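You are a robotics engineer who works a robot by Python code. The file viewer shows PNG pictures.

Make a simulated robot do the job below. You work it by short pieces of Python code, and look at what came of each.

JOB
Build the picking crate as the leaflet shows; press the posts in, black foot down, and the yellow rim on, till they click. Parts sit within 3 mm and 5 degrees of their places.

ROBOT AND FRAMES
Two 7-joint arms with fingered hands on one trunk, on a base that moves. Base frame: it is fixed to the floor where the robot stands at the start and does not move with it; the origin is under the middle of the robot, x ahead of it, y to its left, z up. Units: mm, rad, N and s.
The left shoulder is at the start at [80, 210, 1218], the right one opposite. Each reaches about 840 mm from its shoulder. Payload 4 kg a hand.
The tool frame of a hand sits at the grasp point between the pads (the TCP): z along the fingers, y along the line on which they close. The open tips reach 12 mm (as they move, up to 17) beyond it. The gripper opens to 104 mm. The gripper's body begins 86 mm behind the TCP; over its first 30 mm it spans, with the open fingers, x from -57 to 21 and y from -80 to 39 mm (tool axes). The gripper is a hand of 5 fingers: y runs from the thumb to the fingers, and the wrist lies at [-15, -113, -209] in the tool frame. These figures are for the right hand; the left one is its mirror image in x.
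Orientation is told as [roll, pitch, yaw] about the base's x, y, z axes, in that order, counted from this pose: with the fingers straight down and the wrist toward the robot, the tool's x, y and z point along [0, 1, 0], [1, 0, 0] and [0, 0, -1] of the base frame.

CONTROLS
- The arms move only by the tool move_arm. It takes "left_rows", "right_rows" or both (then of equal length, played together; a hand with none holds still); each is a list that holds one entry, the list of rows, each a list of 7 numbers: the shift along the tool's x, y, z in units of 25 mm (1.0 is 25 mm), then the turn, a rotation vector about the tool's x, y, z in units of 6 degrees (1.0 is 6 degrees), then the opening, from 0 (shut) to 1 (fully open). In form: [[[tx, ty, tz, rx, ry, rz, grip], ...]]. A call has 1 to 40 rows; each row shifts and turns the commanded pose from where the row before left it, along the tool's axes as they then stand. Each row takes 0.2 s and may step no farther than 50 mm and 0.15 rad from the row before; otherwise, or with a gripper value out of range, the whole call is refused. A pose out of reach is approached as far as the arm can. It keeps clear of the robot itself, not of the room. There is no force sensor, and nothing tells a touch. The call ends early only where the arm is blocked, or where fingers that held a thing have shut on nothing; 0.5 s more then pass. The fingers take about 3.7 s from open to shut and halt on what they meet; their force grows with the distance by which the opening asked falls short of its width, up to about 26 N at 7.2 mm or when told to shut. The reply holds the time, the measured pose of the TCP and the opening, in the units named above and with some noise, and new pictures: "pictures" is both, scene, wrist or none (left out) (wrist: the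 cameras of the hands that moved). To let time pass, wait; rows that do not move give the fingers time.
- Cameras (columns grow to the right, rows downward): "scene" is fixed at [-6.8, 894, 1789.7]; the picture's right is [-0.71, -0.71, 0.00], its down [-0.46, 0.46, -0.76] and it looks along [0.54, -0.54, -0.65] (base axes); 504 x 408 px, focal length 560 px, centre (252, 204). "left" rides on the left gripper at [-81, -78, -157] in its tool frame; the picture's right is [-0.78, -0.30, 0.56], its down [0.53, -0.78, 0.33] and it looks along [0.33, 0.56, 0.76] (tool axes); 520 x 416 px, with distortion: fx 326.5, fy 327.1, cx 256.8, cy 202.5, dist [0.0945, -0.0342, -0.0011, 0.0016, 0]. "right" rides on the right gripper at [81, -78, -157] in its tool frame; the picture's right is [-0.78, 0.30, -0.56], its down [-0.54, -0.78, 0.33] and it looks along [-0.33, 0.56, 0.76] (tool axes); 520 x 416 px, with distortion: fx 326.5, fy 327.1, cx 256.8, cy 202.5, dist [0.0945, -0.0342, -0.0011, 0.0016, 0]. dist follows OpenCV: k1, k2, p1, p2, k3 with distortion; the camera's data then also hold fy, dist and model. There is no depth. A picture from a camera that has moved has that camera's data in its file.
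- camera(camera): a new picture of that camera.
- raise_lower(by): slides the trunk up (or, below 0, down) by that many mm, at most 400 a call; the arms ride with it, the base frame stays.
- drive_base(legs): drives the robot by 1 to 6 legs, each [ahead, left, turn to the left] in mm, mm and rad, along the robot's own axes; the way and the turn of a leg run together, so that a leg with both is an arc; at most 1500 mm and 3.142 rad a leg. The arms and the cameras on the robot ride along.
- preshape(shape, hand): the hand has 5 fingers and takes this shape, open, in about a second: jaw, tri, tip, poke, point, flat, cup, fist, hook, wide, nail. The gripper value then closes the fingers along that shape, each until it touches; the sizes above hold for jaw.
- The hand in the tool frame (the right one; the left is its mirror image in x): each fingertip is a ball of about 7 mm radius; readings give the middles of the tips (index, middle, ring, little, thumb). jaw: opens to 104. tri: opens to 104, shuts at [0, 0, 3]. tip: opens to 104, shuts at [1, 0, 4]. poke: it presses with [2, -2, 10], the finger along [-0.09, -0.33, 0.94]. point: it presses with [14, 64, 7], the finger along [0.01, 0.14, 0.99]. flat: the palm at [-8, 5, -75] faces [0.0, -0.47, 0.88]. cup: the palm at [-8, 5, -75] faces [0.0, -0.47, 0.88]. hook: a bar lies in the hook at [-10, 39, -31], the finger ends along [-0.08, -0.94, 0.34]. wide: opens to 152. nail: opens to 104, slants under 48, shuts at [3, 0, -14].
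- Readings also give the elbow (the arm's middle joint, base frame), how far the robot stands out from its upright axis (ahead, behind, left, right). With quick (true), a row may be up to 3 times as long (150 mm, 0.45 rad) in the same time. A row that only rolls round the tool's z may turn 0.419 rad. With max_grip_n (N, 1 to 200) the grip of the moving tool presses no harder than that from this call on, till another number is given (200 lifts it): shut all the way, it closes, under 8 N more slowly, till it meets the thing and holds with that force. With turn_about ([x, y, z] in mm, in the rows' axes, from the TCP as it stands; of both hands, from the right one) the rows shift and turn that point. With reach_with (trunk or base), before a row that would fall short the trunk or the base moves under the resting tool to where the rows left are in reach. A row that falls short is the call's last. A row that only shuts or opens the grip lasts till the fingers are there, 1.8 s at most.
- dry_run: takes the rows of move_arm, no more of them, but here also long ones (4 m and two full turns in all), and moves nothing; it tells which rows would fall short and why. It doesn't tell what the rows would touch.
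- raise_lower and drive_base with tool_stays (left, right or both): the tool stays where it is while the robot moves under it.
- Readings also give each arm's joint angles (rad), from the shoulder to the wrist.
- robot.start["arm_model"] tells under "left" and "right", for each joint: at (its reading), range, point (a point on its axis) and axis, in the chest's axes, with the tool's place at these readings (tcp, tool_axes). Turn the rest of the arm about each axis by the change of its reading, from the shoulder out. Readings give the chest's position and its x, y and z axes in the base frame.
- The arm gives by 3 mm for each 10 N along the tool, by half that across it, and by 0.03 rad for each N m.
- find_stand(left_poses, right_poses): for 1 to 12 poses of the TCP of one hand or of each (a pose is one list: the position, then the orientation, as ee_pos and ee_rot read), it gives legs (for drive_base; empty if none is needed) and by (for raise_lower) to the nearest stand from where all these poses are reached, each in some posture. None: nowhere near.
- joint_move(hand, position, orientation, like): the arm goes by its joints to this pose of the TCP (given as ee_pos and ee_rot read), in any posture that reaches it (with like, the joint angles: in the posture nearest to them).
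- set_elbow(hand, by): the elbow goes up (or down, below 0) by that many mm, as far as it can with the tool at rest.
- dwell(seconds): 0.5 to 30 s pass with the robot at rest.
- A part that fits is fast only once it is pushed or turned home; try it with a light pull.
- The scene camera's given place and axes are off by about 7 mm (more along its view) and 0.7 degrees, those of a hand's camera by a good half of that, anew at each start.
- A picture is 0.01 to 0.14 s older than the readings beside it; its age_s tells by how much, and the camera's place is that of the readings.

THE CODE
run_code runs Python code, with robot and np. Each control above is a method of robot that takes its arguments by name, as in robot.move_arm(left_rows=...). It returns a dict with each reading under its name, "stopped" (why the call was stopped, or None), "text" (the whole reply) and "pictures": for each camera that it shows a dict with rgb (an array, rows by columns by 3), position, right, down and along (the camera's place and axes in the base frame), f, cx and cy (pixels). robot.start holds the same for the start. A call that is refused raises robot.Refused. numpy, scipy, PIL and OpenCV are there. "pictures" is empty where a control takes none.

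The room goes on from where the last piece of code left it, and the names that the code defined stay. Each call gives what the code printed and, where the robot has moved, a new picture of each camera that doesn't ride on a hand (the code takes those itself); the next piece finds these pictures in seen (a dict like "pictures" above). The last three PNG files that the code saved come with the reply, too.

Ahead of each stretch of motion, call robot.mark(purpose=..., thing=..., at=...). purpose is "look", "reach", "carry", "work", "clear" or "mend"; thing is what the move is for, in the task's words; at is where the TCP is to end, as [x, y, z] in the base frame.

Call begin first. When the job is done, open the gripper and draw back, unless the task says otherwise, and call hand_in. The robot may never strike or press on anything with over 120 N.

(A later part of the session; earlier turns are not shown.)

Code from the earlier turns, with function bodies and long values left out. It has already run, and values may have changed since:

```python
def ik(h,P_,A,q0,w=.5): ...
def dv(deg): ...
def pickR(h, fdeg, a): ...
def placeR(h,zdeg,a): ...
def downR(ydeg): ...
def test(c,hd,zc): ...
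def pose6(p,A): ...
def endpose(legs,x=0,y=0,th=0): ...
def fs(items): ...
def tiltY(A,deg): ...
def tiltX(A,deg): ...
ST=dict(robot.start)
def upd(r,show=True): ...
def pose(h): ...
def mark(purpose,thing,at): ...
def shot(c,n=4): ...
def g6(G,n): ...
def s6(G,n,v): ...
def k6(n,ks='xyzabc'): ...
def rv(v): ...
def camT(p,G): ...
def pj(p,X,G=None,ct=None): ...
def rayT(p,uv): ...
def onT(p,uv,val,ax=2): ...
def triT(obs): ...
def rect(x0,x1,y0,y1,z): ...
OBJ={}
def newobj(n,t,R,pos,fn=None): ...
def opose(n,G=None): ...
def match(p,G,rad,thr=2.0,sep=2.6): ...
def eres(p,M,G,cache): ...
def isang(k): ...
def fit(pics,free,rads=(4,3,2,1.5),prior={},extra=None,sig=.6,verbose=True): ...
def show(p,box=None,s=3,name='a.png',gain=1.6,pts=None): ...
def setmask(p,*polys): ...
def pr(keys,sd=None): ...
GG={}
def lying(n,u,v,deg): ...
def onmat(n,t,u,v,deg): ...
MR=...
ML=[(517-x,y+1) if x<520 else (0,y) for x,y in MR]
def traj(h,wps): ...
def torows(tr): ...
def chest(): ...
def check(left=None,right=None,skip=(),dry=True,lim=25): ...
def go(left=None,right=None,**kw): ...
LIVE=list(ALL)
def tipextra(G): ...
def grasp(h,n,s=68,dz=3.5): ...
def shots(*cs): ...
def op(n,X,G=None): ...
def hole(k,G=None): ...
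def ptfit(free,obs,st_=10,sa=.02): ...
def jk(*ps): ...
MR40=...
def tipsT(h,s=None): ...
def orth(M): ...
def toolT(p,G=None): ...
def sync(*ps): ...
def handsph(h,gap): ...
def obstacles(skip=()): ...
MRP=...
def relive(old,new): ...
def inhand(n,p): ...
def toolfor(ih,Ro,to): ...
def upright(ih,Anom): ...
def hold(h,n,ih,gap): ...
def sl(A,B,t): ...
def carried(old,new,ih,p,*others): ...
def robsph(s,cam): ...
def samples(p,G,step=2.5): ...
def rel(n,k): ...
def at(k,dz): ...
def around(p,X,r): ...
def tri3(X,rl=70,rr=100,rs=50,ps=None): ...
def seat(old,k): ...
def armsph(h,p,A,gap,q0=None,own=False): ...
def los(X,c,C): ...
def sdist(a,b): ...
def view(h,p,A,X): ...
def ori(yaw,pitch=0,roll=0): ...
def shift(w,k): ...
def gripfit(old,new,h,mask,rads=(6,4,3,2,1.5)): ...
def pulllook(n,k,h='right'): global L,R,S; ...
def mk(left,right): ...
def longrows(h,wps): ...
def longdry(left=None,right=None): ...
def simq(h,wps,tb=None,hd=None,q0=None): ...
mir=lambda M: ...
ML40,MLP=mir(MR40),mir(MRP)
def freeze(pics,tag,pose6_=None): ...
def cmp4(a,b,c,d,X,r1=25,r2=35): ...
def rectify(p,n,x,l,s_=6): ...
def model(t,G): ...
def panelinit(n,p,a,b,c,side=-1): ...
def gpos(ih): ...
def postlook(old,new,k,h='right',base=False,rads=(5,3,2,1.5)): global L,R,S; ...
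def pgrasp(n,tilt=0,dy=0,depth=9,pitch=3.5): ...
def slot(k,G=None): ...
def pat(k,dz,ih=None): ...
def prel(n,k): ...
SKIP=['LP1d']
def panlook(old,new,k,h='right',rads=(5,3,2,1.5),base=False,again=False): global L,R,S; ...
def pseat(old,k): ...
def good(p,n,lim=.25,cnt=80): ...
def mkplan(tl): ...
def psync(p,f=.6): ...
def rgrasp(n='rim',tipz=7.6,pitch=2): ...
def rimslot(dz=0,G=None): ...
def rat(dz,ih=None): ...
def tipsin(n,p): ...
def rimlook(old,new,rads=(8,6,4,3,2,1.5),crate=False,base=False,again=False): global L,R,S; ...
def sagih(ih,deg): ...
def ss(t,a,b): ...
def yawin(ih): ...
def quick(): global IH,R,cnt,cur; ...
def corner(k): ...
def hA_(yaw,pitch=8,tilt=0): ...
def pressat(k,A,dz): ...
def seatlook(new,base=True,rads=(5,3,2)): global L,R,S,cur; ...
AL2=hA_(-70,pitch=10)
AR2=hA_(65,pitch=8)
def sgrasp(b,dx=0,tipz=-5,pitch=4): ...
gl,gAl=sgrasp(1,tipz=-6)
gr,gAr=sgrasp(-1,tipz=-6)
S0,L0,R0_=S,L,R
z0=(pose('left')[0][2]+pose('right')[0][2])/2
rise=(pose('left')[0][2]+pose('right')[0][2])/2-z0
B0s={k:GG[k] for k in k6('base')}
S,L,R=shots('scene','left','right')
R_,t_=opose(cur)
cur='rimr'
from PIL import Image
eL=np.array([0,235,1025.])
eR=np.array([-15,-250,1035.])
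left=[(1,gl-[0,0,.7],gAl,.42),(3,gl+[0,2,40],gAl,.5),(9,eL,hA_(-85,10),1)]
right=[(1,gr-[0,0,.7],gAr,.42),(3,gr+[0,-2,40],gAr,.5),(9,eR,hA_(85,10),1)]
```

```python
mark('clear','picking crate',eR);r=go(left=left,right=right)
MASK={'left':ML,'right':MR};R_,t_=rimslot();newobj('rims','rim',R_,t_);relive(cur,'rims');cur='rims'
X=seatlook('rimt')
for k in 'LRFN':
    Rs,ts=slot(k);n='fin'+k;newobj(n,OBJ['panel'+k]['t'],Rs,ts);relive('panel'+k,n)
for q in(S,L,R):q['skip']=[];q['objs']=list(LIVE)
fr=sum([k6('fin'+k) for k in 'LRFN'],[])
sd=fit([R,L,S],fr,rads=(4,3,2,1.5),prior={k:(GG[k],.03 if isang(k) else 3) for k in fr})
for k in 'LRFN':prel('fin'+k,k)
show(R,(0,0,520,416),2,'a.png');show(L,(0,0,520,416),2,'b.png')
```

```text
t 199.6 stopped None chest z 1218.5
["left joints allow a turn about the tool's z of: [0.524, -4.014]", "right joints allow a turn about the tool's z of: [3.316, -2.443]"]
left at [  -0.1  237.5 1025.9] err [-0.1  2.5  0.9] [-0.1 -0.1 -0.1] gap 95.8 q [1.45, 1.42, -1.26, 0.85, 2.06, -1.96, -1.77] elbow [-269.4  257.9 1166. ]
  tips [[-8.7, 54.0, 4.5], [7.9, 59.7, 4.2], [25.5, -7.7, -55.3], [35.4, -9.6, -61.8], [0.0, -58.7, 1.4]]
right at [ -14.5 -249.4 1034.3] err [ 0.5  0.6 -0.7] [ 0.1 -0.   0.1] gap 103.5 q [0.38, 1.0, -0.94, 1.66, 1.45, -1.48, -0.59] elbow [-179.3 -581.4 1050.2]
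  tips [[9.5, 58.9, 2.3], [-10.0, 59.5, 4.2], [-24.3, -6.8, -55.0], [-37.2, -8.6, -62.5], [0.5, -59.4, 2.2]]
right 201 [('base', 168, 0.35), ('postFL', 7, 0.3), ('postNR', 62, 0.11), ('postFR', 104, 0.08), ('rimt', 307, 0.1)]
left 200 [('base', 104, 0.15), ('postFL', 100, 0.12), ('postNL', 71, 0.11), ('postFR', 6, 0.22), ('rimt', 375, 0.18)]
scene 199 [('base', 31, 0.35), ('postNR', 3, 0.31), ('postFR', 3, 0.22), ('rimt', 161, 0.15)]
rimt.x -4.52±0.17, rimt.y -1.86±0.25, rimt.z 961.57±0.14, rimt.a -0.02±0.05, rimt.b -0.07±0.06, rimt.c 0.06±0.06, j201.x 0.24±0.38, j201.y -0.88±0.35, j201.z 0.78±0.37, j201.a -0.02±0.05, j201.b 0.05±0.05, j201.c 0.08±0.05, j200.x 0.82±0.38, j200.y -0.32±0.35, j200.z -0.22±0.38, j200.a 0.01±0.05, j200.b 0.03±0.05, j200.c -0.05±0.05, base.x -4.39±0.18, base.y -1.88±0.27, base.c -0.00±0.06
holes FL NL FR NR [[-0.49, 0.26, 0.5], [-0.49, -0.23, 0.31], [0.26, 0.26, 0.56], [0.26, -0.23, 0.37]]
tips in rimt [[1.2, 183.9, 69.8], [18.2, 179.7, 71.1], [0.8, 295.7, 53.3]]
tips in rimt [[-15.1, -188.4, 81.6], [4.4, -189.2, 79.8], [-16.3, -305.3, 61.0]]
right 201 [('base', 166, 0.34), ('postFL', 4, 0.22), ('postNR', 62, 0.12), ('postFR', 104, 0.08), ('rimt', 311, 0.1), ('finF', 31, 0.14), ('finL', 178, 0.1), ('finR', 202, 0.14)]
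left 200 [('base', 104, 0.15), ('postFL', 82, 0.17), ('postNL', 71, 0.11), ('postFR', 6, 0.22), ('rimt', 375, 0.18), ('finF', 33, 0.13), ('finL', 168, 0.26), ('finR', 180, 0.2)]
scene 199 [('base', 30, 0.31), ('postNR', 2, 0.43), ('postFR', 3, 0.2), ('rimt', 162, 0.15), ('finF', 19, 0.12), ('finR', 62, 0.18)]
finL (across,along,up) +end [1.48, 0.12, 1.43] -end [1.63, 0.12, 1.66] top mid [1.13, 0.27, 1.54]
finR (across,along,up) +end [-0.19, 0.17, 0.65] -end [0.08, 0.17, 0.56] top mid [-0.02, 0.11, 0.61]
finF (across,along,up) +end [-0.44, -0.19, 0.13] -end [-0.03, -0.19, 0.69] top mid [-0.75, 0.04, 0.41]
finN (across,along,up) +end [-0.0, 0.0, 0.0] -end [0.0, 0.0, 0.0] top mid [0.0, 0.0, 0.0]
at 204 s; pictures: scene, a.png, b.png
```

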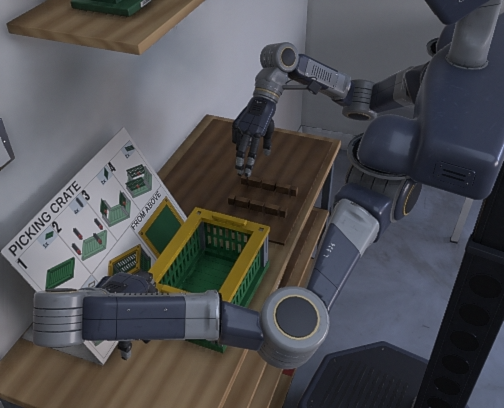

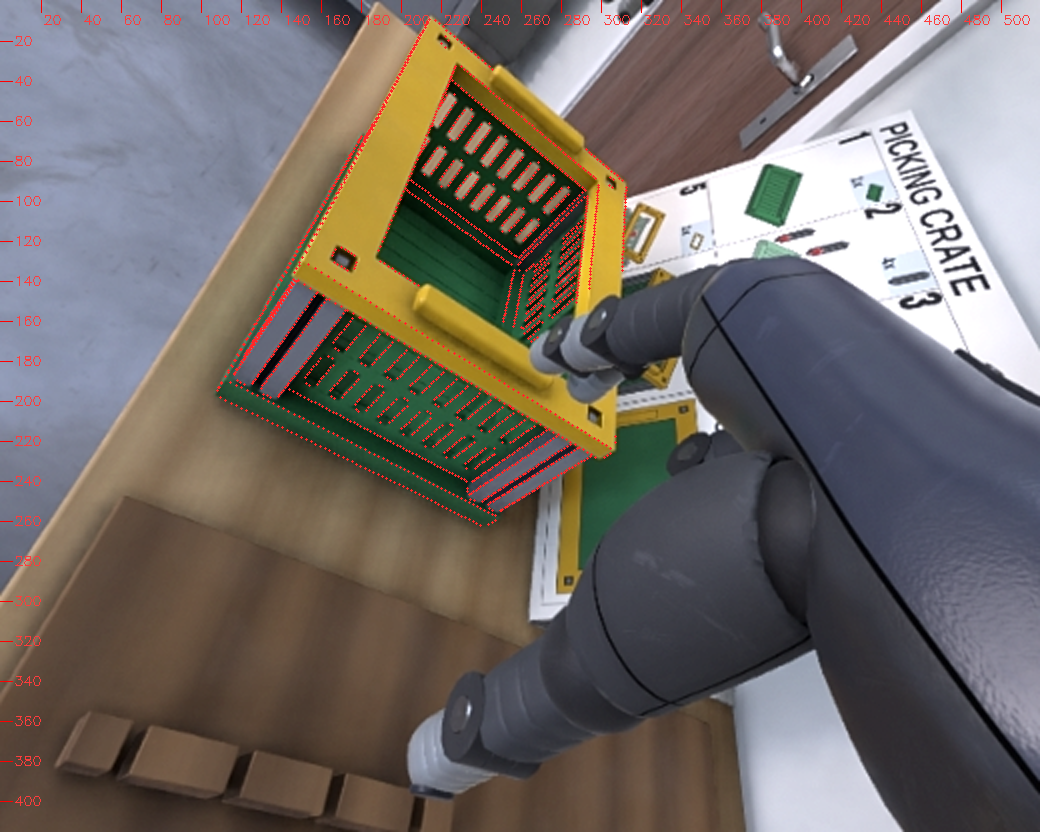

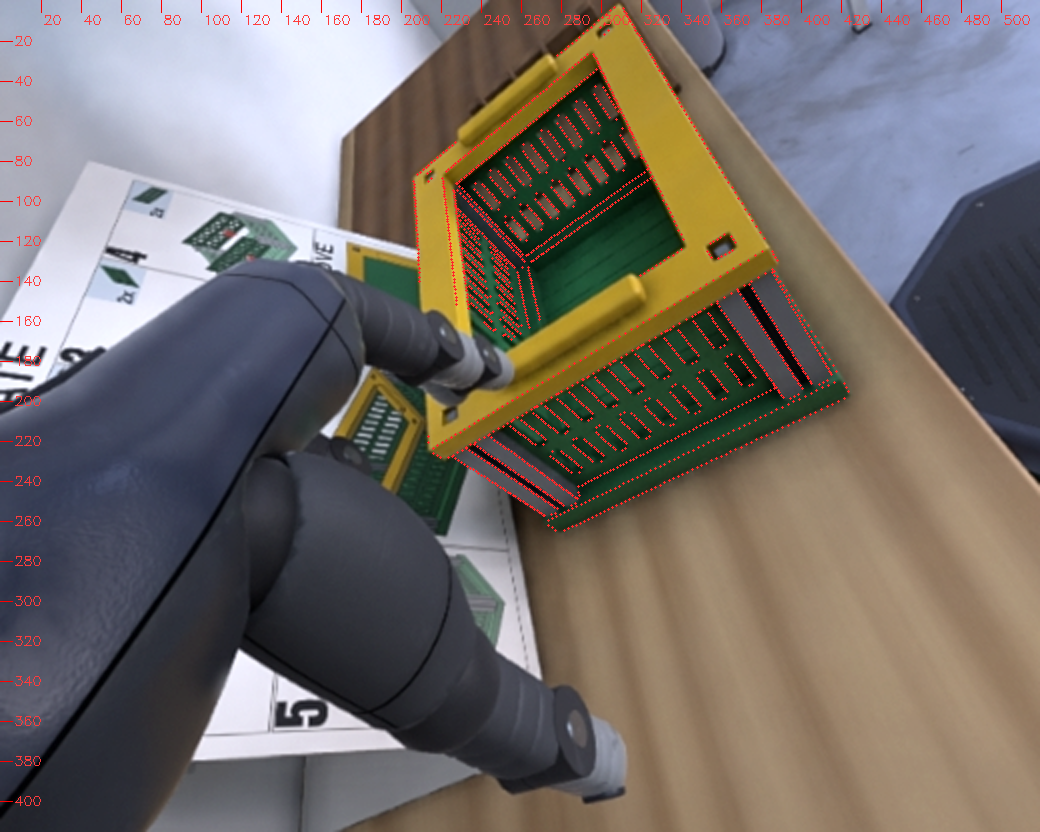

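Request:
hand_in()

```text
Handed in.
```

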